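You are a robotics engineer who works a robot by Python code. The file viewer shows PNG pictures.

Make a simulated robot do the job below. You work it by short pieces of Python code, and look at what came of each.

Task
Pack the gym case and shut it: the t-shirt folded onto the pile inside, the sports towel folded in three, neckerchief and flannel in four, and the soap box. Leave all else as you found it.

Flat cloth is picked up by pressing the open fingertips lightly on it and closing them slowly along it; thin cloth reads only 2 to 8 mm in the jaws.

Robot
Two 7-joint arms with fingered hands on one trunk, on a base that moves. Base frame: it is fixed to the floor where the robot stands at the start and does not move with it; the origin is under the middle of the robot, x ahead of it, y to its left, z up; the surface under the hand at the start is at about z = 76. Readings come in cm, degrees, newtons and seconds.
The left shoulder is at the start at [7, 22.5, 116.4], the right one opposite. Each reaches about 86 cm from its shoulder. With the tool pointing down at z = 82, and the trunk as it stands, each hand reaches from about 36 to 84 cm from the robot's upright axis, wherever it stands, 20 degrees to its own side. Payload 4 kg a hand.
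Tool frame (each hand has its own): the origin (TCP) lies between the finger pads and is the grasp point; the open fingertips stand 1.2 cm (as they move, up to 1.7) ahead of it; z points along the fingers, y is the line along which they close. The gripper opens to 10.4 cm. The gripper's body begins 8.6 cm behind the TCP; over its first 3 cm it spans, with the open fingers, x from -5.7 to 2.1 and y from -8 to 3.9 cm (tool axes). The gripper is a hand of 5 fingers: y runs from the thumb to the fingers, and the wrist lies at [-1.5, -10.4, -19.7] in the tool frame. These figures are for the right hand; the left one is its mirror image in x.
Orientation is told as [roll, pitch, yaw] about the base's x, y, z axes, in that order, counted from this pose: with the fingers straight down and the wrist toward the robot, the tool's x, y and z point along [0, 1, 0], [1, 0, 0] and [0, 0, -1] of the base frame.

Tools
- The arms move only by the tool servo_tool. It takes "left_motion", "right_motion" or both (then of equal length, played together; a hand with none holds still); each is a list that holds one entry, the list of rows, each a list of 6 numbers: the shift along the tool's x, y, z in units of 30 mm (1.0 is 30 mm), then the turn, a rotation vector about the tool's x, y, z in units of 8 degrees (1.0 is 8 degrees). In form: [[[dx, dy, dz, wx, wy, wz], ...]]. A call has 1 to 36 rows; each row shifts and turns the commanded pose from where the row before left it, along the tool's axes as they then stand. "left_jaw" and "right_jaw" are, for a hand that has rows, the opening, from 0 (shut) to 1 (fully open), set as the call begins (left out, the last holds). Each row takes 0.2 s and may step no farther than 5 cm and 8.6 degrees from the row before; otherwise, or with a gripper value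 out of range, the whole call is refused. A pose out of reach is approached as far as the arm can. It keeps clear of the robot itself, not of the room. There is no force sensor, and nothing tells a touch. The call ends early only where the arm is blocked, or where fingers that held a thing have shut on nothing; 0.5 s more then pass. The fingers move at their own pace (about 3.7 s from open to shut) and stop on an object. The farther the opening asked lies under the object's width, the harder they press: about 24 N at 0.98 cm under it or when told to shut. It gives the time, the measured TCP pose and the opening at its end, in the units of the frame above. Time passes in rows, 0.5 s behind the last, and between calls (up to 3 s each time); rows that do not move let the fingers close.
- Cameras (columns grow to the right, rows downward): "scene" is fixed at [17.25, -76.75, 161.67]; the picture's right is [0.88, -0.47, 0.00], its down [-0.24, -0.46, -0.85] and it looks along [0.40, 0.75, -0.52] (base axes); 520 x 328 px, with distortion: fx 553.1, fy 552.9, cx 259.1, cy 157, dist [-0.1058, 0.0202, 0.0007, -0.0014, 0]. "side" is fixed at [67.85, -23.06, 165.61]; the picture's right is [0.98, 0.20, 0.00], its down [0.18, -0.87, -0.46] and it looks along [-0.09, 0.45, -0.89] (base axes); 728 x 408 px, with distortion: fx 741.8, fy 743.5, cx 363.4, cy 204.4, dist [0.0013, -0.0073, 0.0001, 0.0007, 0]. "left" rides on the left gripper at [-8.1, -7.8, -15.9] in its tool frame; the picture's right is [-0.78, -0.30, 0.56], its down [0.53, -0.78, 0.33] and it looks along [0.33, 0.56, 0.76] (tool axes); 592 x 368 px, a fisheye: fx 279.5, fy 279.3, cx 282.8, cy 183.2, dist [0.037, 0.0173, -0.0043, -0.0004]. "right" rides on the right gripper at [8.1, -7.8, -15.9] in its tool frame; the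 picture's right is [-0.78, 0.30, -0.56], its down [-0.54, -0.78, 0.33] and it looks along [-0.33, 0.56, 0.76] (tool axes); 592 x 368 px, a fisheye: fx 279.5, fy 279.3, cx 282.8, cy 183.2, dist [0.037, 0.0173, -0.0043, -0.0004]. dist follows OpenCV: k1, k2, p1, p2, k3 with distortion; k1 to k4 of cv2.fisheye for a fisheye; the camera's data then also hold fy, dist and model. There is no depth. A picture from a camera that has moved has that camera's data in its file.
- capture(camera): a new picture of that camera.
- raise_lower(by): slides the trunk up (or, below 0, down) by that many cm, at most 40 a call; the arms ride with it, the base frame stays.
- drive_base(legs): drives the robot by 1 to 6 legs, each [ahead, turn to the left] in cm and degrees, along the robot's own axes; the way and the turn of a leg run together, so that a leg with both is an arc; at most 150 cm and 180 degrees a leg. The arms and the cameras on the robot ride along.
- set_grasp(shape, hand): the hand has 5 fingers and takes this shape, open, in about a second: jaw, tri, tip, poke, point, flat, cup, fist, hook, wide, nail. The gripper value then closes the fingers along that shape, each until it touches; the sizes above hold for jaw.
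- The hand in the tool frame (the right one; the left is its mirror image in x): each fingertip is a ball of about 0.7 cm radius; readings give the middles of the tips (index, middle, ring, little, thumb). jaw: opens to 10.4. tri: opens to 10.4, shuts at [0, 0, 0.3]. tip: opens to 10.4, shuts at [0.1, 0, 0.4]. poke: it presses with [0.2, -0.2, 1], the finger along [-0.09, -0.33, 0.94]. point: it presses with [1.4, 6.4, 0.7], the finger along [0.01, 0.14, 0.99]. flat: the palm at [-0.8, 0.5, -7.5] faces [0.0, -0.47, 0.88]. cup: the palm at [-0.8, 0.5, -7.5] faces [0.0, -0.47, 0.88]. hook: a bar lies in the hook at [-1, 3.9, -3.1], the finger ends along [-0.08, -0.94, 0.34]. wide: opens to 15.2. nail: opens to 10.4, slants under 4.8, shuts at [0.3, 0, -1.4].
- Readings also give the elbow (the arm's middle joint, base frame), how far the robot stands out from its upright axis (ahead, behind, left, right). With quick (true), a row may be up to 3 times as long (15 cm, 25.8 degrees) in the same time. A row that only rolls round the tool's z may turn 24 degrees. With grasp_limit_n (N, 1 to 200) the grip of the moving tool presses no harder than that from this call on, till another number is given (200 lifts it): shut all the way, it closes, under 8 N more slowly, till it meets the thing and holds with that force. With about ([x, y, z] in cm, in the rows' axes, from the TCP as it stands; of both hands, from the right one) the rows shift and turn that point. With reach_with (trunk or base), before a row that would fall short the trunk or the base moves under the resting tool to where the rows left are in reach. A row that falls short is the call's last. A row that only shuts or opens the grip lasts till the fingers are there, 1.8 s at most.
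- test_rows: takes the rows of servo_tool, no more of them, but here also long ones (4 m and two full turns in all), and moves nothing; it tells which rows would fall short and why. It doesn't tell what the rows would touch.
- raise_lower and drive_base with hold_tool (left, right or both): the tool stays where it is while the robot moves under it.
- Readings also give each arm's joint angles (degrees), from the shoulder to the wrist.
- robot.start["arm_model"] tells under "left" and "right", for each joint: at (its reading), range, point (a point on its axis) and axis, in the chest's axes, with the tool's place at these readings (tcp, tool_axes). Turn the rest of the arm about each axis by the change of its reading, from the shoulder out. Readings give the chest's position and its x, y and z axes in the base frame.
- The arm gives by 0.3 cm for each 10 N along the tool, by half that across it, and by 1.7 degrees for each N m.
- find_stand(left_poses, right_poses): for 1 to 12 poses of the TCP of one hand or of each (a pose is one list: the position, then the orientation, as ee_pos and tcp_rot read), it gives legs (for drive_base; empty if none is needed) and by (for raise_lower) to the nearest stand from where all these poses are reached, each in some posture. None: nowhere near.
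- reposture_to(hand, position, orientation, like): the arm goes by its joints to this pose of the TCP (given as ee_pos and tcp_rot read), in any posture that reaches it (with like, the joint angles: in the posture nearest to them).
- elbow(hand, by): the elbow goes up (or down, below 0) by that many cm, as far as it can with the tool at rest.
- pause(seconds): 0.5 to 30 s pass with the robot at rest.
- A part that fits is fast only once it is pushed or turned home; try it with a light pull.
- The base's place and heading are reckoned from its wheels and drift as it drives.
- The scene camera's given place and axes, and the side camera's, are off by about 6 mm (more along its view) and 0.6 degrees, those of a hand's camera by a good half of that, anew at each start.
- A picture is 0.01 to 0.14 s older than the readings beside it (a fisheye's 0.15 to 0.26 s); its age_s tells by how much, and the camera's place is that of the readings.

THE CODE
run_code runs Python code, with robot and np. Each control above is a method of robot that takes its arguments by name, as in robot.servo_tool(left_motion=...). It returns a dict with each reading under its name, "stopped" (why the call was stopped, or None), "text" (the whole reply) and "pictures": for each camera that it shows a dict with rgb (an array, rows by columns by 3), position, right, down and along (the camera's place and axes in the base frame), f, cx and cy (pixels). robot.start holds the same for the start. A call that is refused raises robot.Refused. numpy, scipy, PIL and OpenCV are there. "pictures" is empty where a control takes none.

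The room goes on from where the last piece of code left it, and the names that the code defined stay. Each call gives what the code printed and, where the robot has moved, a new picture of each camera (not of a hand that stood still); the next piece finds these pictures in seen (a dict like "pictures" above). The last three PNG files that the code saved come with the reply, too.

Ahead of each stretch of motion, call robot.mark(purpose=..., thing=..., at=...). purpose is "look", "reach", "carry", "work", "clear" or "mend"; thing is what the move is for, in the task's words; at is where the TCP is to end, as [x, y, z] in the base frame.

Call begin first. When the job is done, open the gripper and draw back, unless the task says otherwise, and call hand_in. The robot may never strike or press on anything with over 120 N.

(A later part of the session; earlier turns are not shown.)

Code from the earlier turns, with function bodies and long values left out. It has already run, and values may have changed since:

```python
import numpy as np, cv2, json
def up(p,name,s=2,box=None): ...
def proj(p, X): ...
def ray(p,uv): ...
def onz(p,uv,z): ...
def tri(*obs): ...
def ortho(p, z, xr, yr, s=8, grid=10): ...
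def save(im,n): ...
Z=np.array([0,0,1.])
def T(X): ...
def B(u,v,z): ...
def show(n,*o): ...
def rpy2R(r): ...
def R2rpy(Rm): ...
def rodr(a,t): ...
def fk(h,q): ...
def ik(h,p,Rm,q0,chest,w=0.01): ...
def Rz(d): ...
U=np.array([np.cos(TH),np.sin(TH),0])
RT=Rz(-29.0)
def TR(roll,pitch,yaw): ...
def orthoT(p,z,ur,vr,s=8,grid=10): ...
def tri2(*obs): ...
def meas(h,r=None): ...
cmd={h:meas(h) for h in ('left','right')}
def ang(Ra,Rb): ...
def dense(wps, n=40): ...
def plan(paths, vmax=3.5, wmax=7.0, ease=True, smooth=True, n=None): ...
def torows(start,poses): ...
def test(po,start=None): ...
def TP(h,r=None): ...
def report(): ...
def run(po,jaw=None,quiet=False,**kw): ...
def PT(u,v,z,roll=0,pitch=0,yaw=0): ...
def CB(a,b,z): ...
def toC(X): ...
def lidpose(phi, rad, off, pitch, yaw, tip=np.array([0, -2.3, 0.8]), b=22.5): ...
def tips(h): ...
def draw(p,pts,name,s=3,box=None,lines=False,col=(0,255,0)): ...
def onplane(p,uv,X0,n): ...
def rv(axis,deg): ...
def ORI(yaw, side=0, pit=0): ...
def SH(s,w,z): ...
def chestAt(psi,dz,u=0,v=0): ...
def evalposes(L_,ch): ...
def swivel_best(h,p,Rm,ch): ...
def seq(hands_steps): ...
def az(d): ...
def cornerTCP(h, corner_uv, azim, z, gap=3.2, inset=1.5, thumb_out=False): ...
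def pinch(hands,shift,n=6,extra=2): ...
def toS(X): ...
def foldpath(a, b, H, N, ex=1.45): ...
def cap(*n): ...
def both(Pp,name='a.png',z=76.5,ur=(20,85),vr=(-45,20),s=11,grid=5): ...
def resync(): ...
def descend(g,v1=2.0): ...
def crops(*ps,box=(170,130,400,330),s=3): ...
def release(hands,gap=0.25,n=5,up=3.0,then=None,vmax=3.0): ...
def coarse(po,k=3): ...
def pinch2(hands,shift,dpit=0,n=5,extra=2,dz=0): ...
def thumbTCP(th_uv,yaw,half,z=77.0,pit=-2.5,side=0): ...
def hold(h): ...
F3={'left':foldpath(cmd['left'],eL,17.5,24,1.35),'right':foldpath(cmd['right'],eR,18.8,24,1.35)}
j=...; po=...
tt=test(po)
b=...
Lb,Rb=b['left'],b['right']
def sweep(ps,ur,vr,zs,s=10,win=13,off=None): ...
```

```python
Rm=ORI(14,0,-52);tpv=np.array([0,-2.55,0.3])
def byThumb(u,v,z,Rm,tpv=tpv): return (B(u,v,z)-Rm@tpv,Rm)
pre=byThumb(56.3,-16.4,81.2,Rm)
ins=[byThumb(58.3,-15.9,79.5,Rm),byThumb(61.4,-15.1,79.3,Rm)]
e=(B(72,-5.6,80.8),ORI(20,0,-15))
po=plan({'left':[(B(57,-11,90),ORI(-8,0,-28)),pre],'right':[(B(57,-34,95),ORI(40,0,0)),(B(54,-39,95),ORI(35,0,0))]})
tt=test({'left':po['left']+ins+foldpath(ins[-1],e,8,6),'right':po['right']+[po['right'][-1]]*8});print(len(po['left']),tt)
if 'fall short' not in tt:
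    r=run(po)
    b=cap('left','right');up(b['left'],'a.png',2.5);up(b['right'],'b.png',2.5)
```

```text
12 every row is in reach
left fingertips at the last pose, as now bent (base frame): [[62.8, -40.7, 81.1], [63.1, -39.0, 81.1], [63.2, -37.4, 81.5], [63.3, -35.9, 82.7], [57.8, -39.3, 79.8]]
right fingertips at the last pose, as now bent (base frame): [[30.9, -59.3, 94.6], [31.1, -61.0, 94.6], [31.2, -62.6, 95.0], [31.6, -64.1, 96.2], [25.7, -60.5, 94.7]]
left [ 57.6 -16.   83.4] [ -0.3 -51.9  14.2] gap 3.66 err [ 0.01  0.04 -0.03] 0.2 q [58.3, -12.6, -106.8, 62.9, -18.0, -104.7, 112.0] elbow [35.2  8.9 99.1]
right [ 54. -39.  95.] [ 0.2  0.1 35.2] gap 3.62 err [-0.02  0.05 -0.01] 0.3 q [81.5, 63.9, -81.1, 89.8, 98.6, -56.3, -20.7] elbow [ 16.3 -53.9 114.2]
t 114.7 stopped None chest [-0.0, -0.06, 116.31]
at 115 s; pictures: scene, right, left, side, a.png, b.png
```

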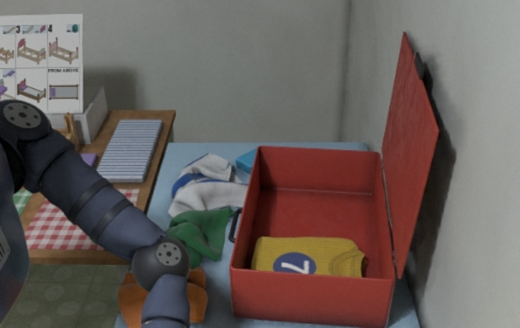

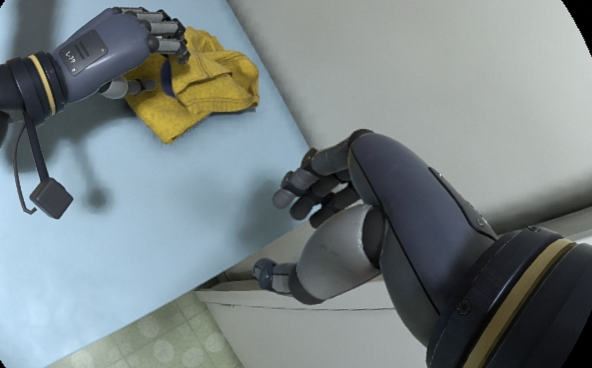

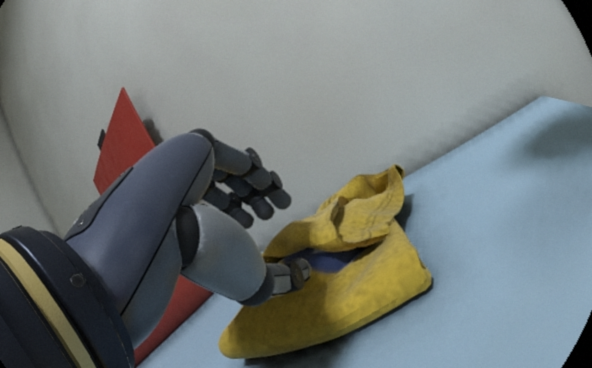

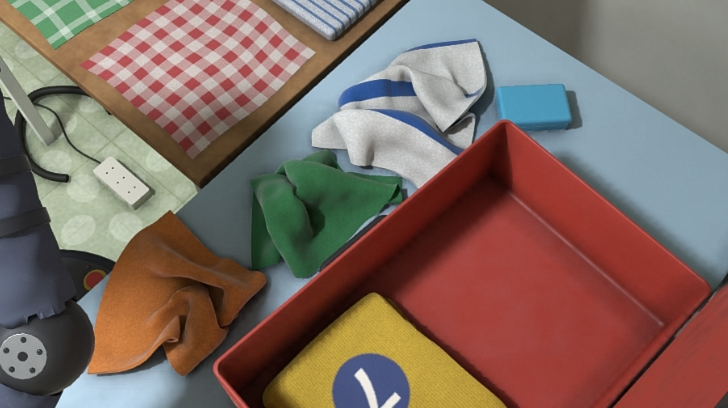

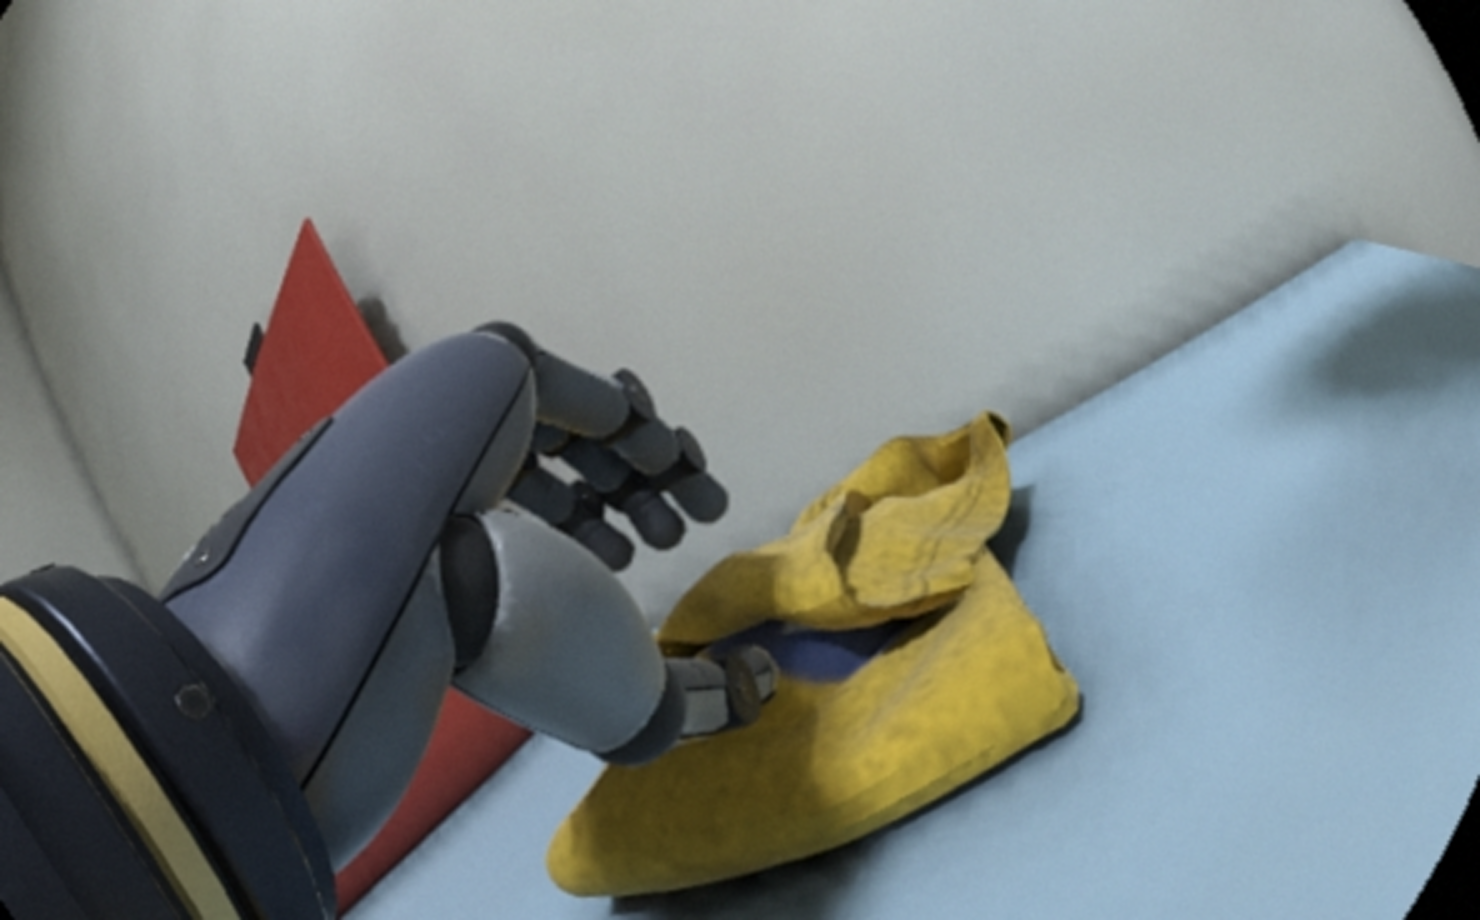

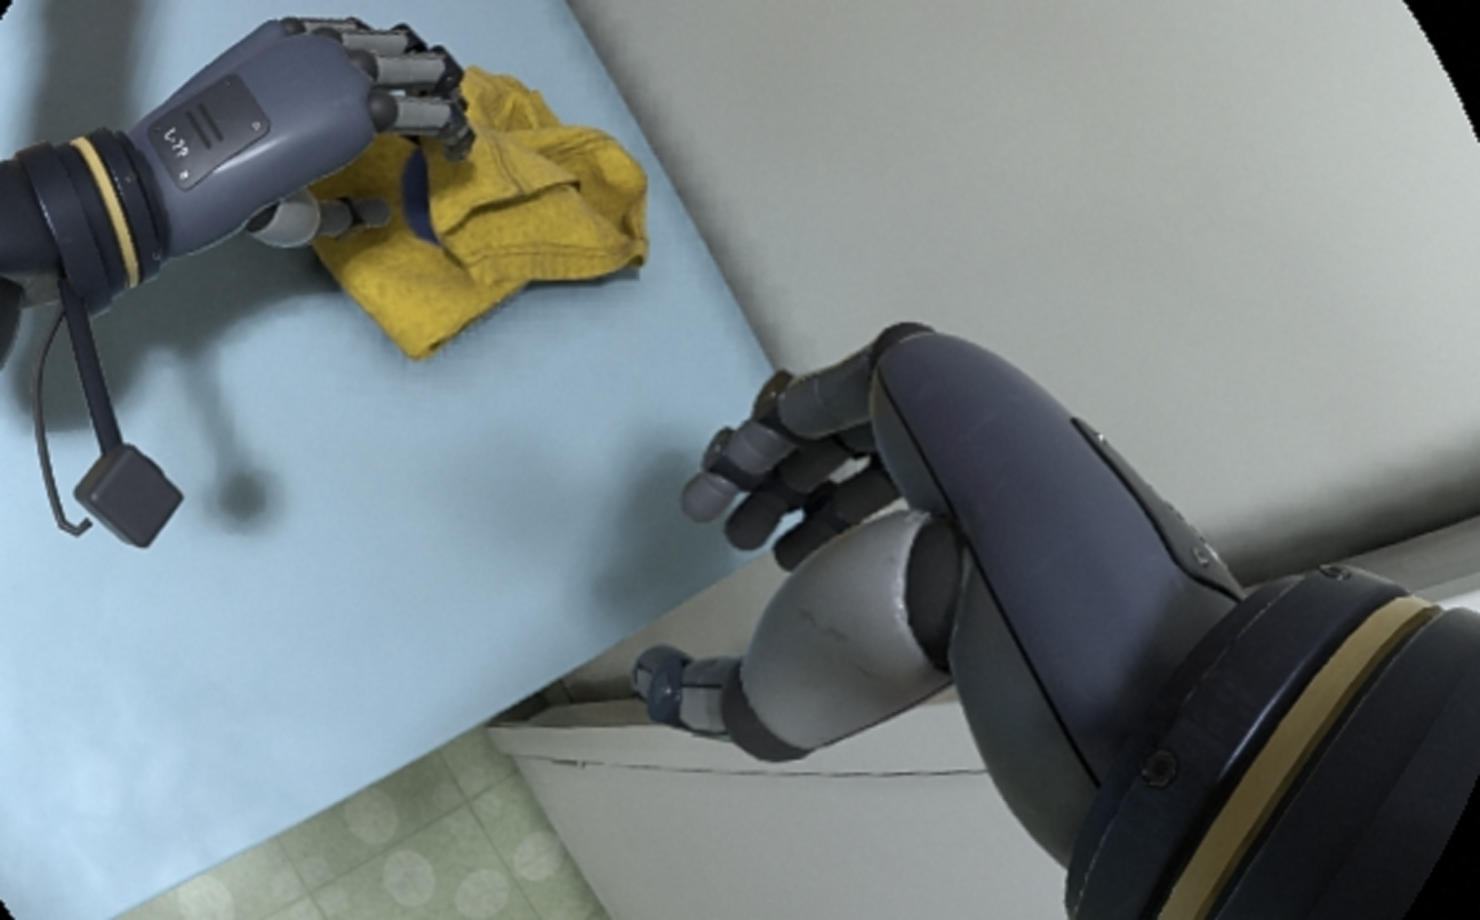

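```python
for uv in [(320,251),(305,249),(340,243),(335,272),(315,268),(300,222),(338,232)]:
    print(uv,[T(onplane(b['left'],uv,B(u,0,0),U)) for u in (58.3,59.5,60.5)])
draw(b['left'],[B(58.3,-15.9,79.5),B(61.4,-15.1,79.3),B(59,-18.1,80.7),B(60.5,-9.2,81.3),B(58.2,-15.6,79.5)],'a.png',7,(250,150,440,310))
```

```text
(320, 251) [array([ 58.3, -17.2,  81. ]), array([ 59.5, -16.3,  80.6]), array([ 60.5, -15.6,  80.2])]
(305, 249) [array([ 58.3, -16.2,  81.6]), array([ 59.5, -15.3,  81.2]), array([ 60.5, -14.5,  80.9])]
(340, 243) [array([ 58.3, -18.9,  81. ]), array([ 59.5, -18.2,  80.5]), array([ 60.5, -17.6,  80.1])]
(335, 272) [array([ 58.3, -17.2,  79.1]), array([ 59.5, -16.3,  78.4]), array([ 60.5, -15.6,  77.9])]
(315, 268) [array([ 58.3, -15.9,  79.9]), array([ 59.5, -15. ,  79.4]), array([ 60.5, -14.2,  78.9])]
(300, 222) [array([ 58.3, -17.2,  83.6]), array([ 59.5, -16.4,  83.3]), array([ 60.5, -15.7,  83.1])]
(338, 232) [array([ 58.3, -19.2,  81.8]), array([ 59.5, -18.5,  81.3]), array([ 60.5, -18. ,  81. ])]
at 115 s; pictures: a.png
```

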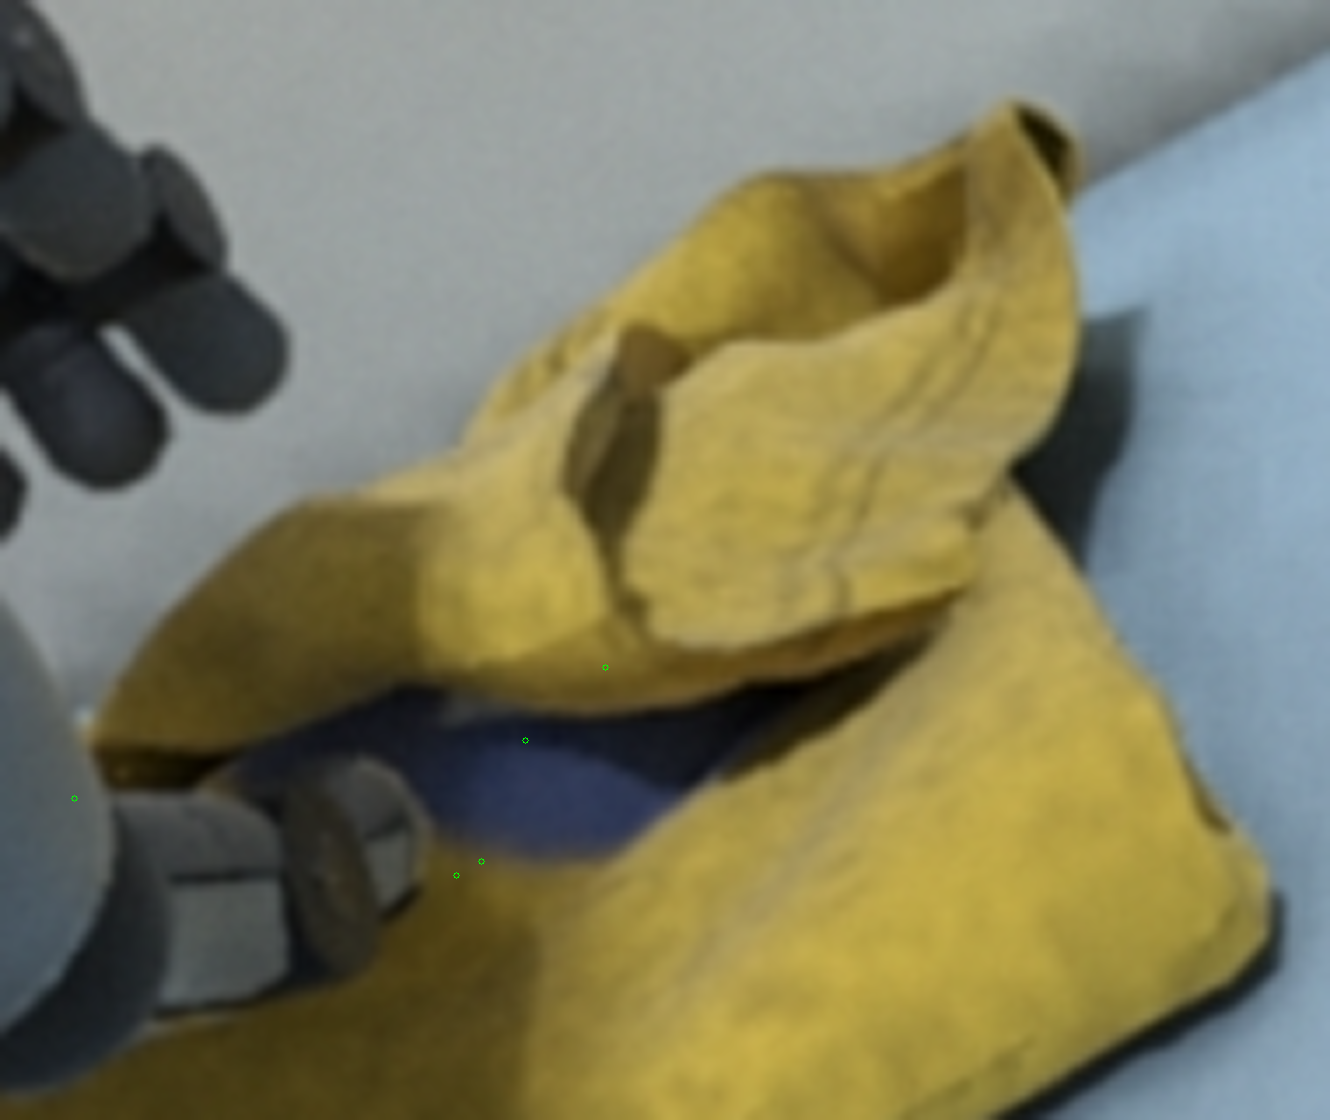

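```python
ins=[byThumb(58.2,-16.4,80.25,Rm),byThumb(61.4,-15.9,79.9,Rm)]
r=run(plan({'left':ins},vmax=1.2),quiet=True)
a=cap('left','right')
p,Rm=cmd['left'];end=(p-az(14)@RT.T*0.9-Z*0.2,Rm)
r=run({'left':[(p+(end[0]-p)*min(1,(i+1)/6),Rm) for i in range(9)]},{'left':0.0});print(hold('left'),r['left_fingertips'])
b=cap('left','right');save(np.vstack([np.hstack([crops(x['left'],box=(220,150,450,320)),crops(x['right'],box=(60,0,290,170))]) for x in (a,b)]),'a.png')
```

```text
left [ 61.8 -15.7  81.9] [ -0.2 -51.8  14. ] gap 0.0 err [ 0.01  0.09 -0.02] 0.3 q [50.7, -13.0, -92.8, 51.9, -33.2, -92.3, 107.6] elbow [32.9  8.9 96.3]
right [ 54.  -38.9  95. ] [ 0.2  0.2 35.2] gap 3.62 err [-0.    0.08  0.05] 0.3 q [81.5, 63.9, -81.1, 89.7, 98.7, -56.2, -20.8] elbow [ 16.3 -53.9 114.3]
t 118.7 stopped None chest [0.01, -0.04, 116.43]
[1.67, 2.02] [[-0.44, 0.69, 0.43], [1.27, 0.59, 0.46], [2.75, 0.03, 0.15], [4.26, 0.06, -1.18], [-0.05, -0.93, 0.33]]
at 119 s; pictures: scene, left, side, a.png
```

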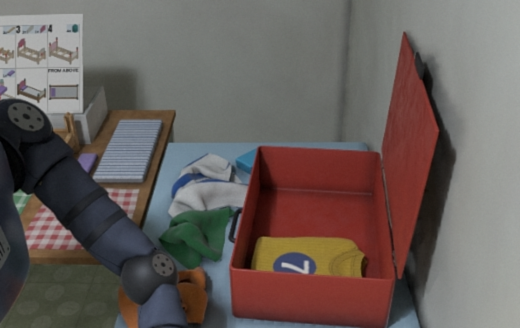

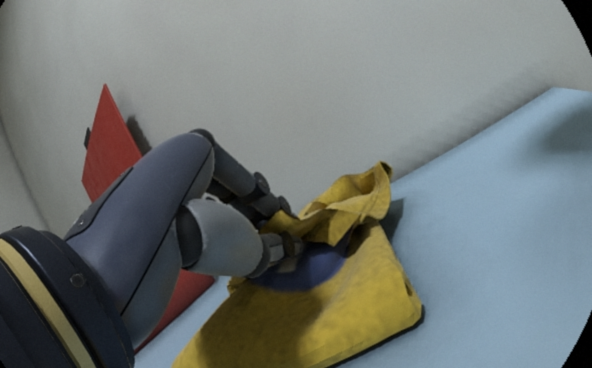

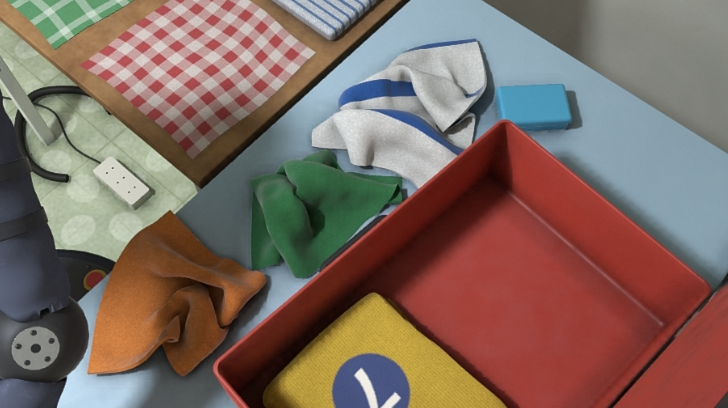

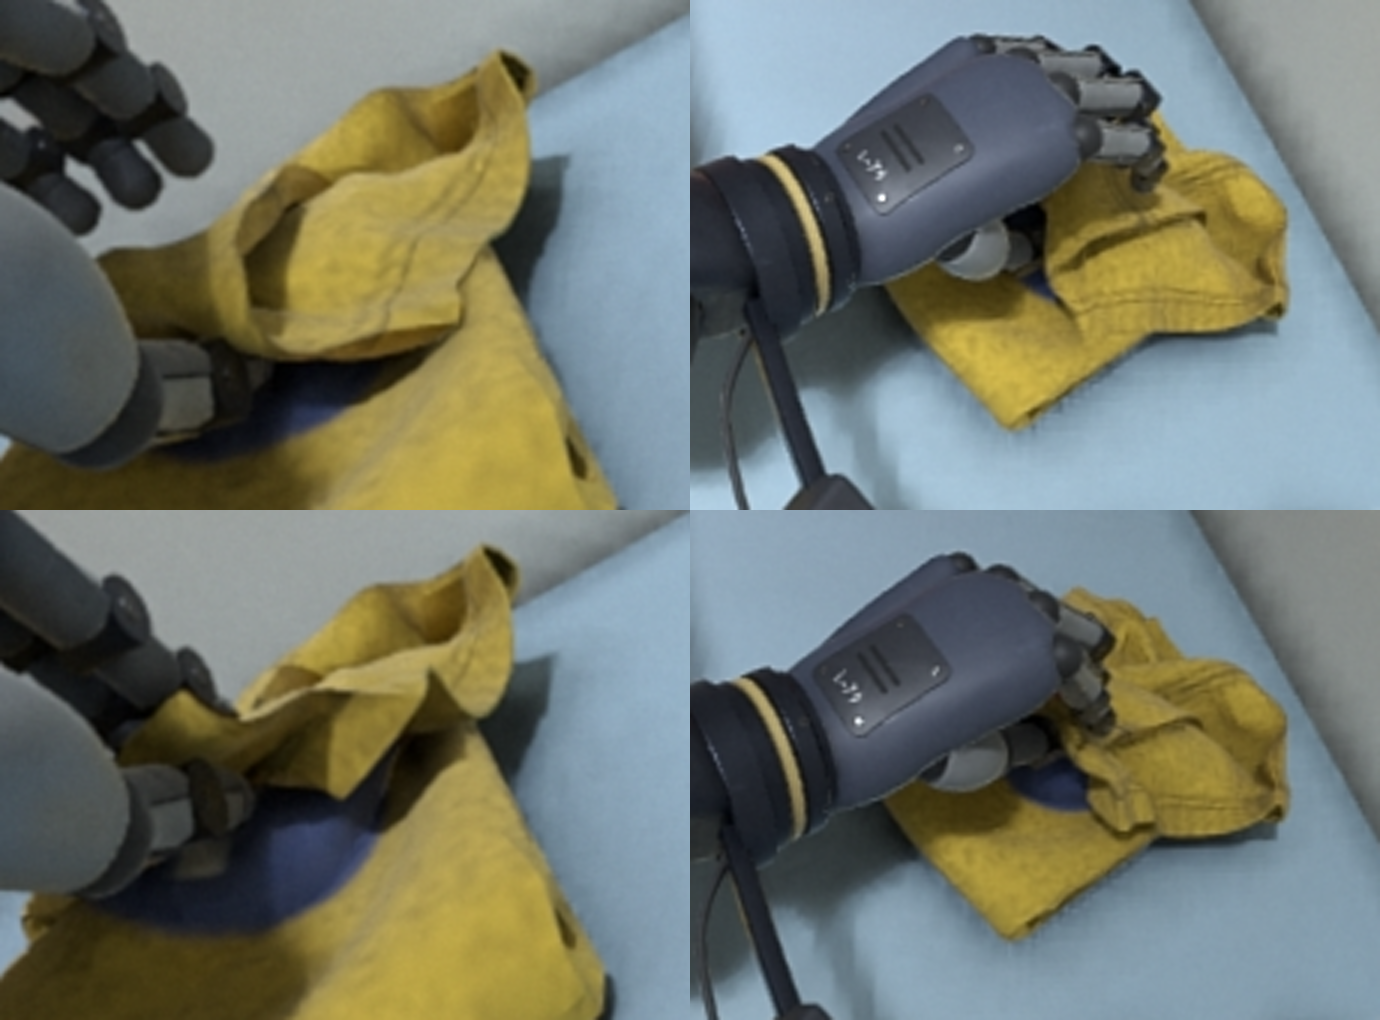

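```python
path={'left':[(B(62.3,-13.5,86.5),ORI(16,0,-45)),(B(65,-8.5,90.5),ORI(22,0,-30)),(B(69.5,-5.5,86.5),ORI(28,0,-18)),(B(72.3,-5.2,81),ORI(30,0,-14))]}
po=plan(path,vmax=2.2,wmax=5)
tt=test(po);print(len(po['left']),tt)
if 'fall short' not in tt:
    r=run(po);print(hold('left'))
    b=cap('left','right');up(b['left'],'a.png',2.5);up(b['right'],'b.png',5,(60,0,330,190))
```

```text
14 every row is in reach
left fingertips at the last pose, as now bent (base frame): [[61.6, -40.0, 80.6], [61.4, -38.4, 80.6], [60.7, -36.7, 80.9], [60.5, -35.3, 82.2], [60.0, -39.5, 80.4]]
left [72.3 -5.2 80.9] [  0.1 -14.2  29.9] gap 0.0 err [ 0.05  0.05 -0.06] 0.2 q [67.0, -6.4, -80.9, 38.9, 14.3, -78.1, 94.0] elbow [ 39.   11.9 104. ]
right [ 54.  -38.9  95. ] [ 0.1  0.2 35.2] gap 3.62 err [-0.    0.07  0.05] 0.3 q [81.5, 63.9, -81.1, 89.7, 98.6, -56.2, -20.8] elbow [ 16.3 -53.9 114.3]
t 122.4 stopped None chest [-0.0, -0.06, 116.45]
[1.67, 1.92]
at 123 s; pictures: scene, left, side, a.png, b.png
```

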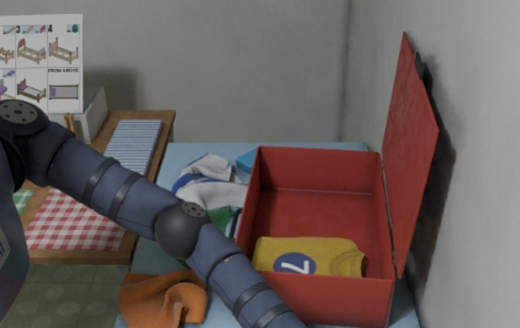

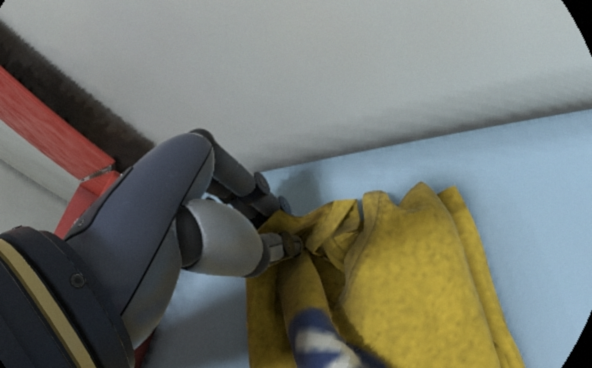

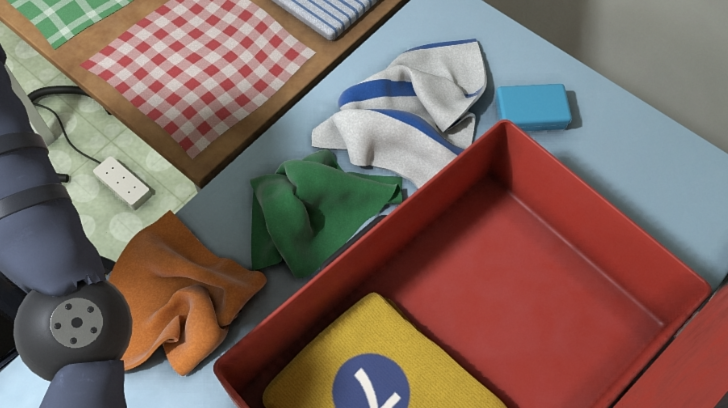

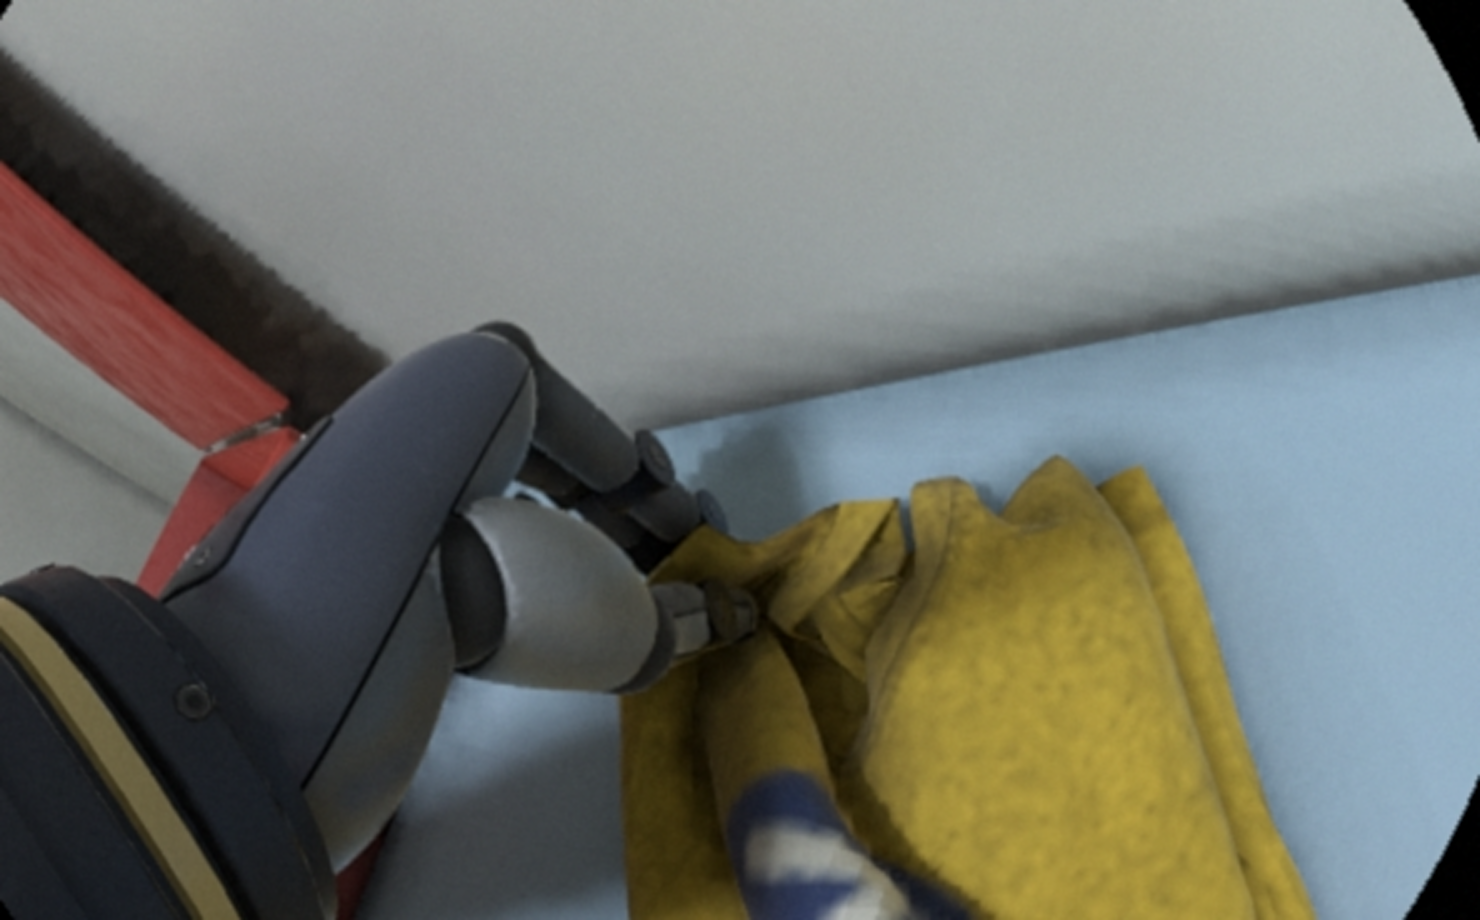

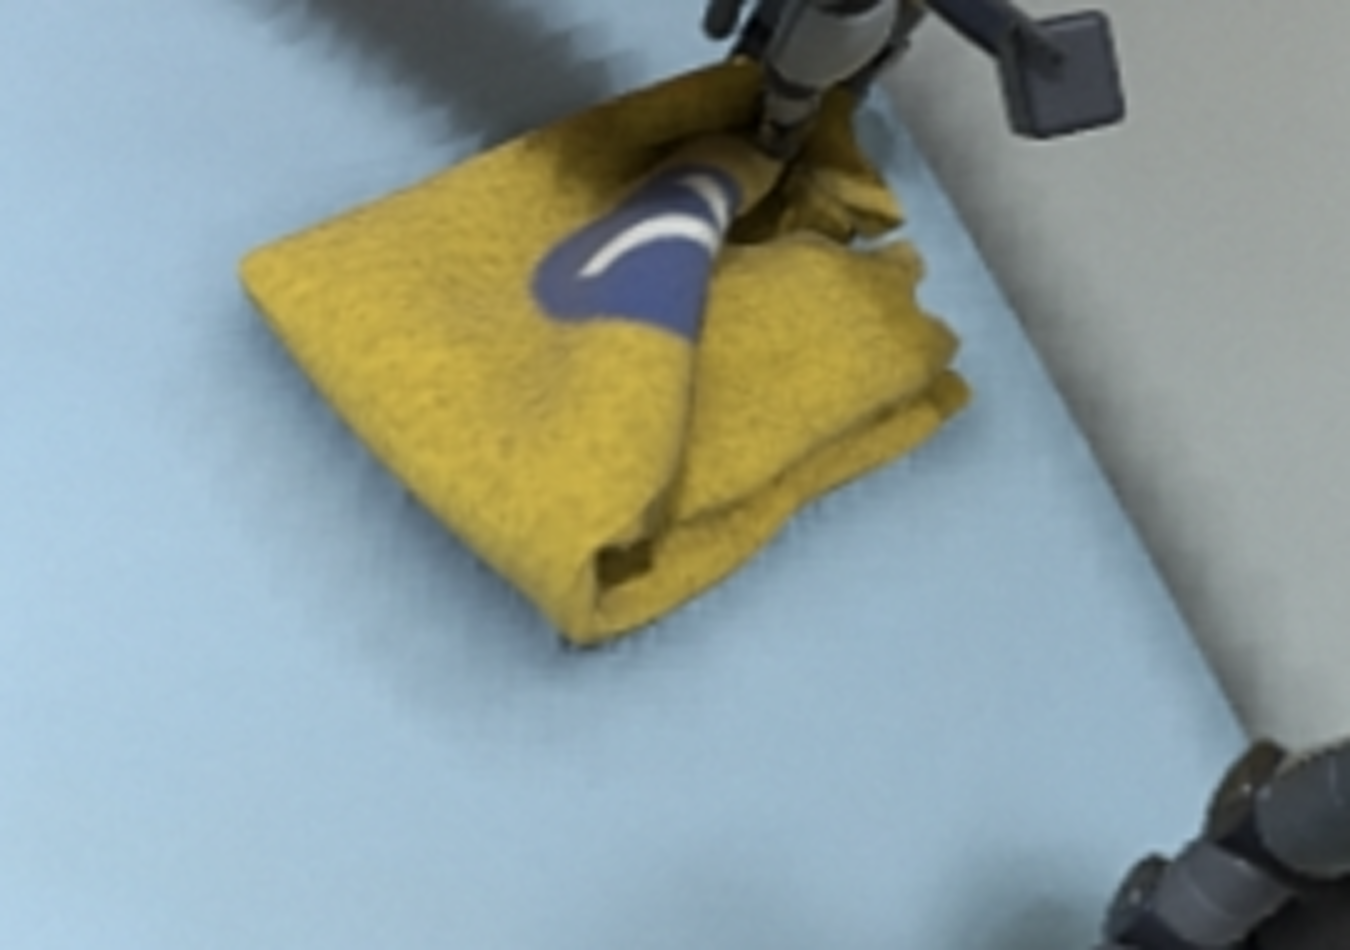

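```python
Lb,Rb=b['left'],b['right']
show('R corner',(Lb,(423,183)),(Rb,(251.5,68.5)))
show('hem R',(Lb,(457,187)),(Rb,(254,78.5)))
show('collar tip',(Lb,(382,193)),(Rb,(244,52)))
both(b,z=78,ur=(45,85),vr=(-28,7),s=20)
up(Lb,'b.png',6,(250,160,520,368));up(Rb,'c.png',9,(150,10,270,135))
```

```text
R corner [ 60.79 -49.12  77.91] [0.18, 0.18] table [ 77.  -13.5  77.9]
hem R [ 58.94 -50.78  78.08] [0.22, 0.22] table [ 76.2 -15.8  78.1]
collar tip [ 60.46 -46.35  79.89] [0.25, 0.25] table [ 75.4 -11.2  79.9]
at 123 s; pictures: a.png, b.png, c.png
```

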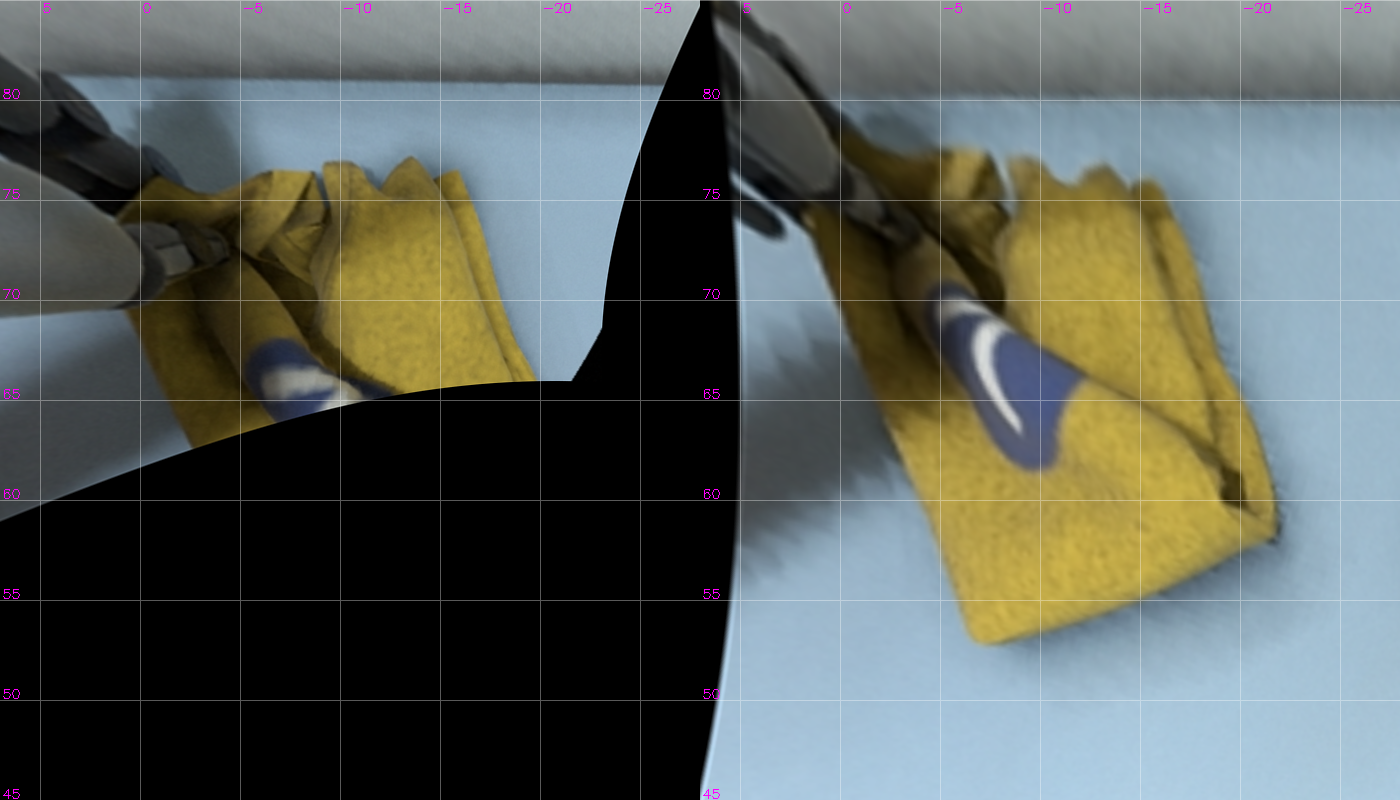

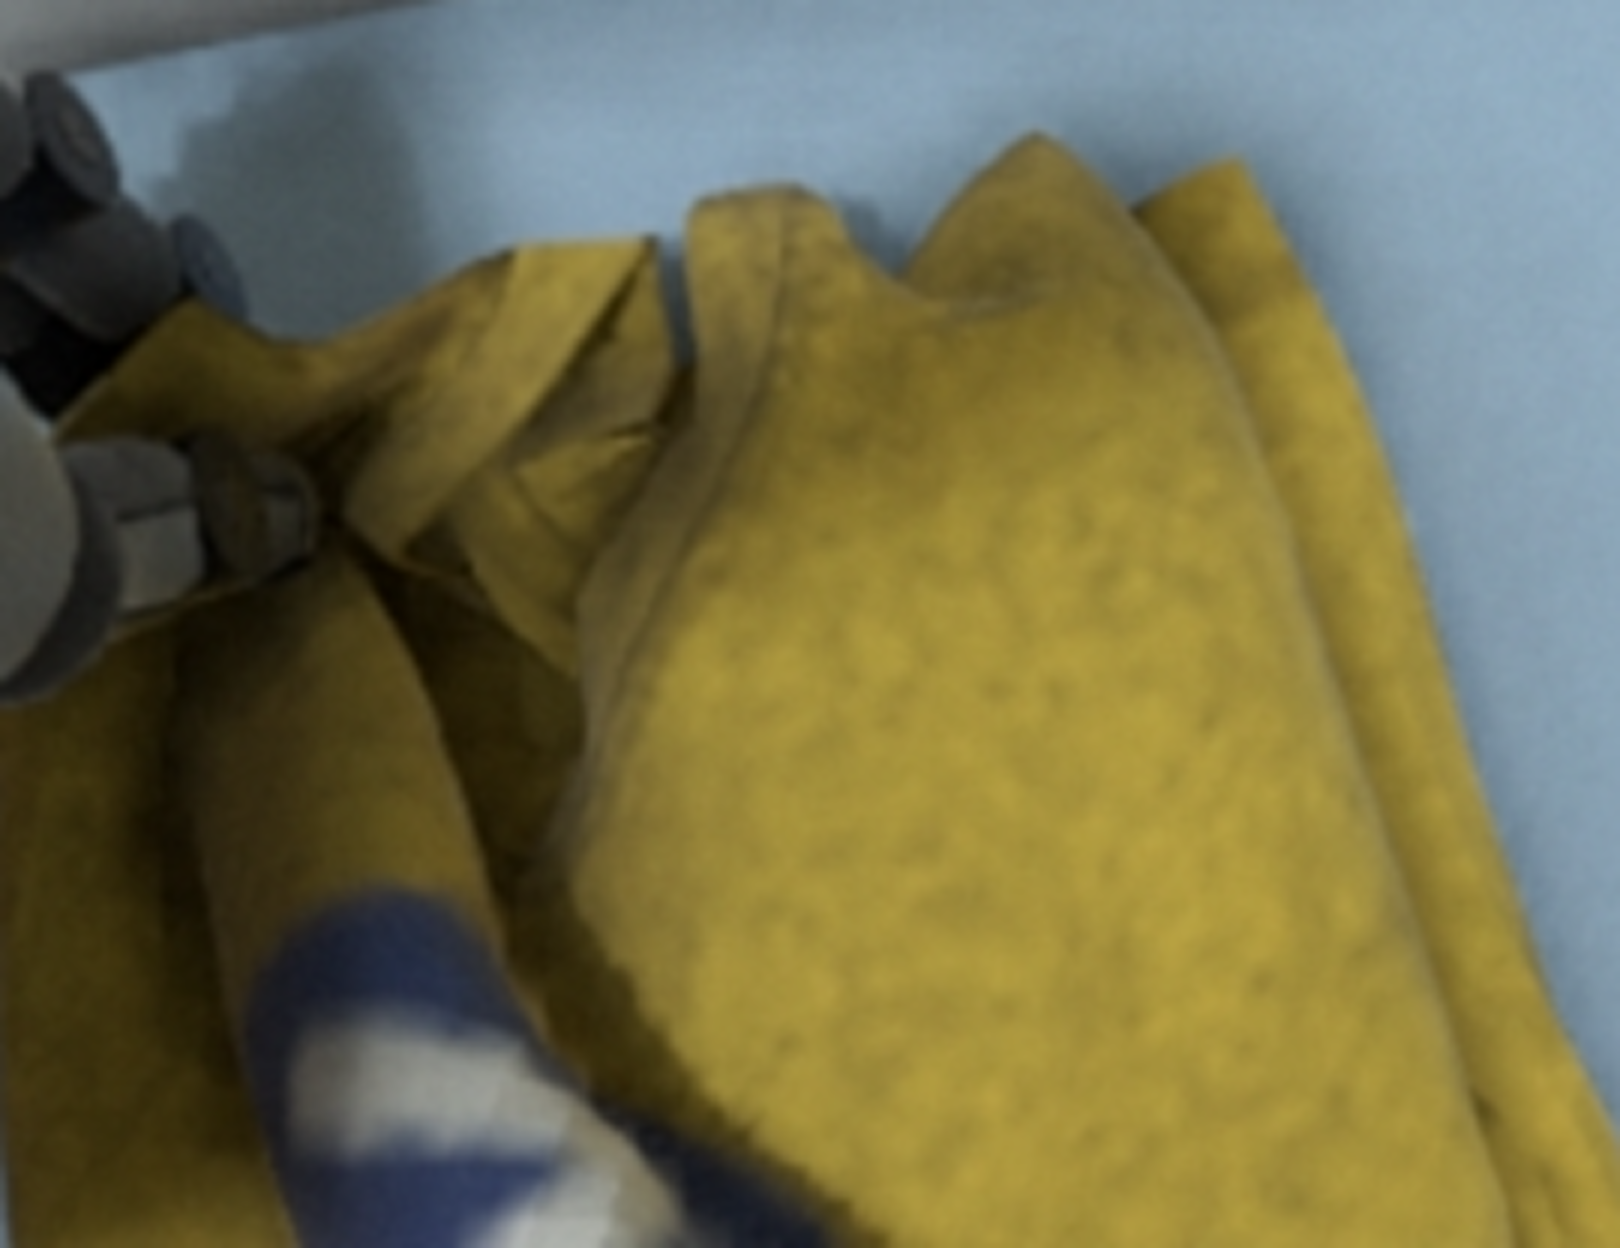

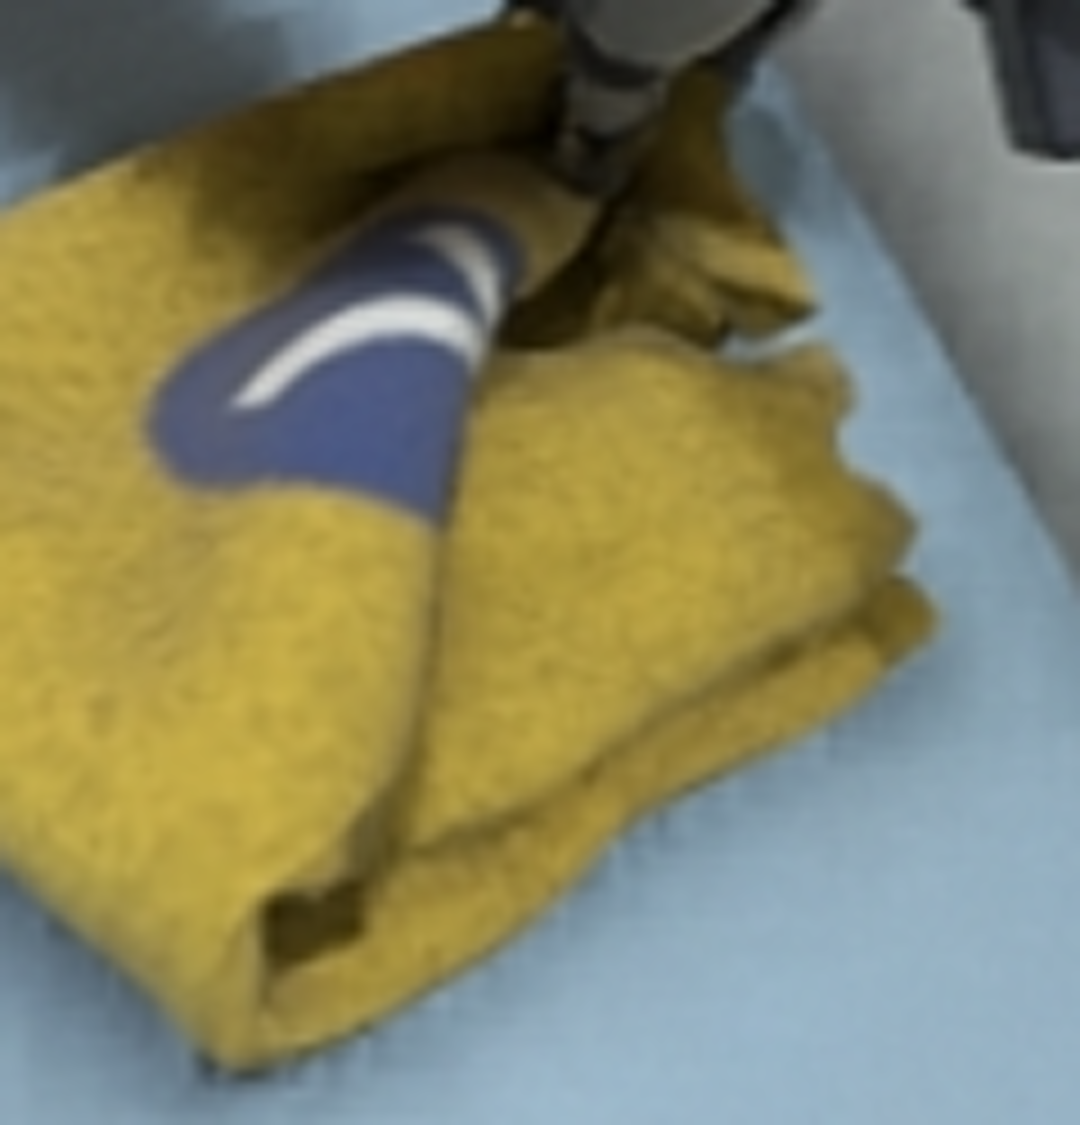

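```python
path={'left':[(B(66,-6.5,89),ORI(18,0,-12)),(B(57,-8.3,95),ORI(5,0,-8)),(B(50,-9.5,95.5),ORI(-10,0,-5))]}
po=plan(path,vmax=2.4,wmax=5)
tt=test(po);print(len(po['left']),tt)
if 'fall short' not in tt:
    r=run(po);print(hold('left'))
    b=cap('left','right');up(b['left'],'a.png',2.5);up(b['right'],'b.png',4,(0,0,330,220))
```

```text
14 every row is in reach
left fingertips at the last pose, as now bent (base frame): [[39.4, -33.3, 95.0], [40.4, -32.0, 95.0], [40.9, -30.3, 95.4], [41.8, -29.2, 96.7], [38.5, -31.9, 95.0]]
left [50.  -9.3 95.5] [ 0.1 -5.  -9.8] gap 0.0 err [ 0.    0.17 -0.04] 0.2 q [74.2, 16.0, -78.1, 111.5, 35.6, -99.3, 81.9] elbow [ 41.7  24.5 108. ]
right [ 54.  -38.9  95.1] [ 0.2  0.2 35.2] gap 3.62 err [-0.01  0.1   0.06] 0.3 q [81.5, 63.9, -81.1, 89.7, 98.7, -56.3, -20.8] elbow [ 16.3 -53.9 114.3]
t 125.8 stopped None chest [0.01, -0.02, 116.41]
[1.47, 1.78]
at 126 s; pictures: scene, left, side, a.png, b.png
```

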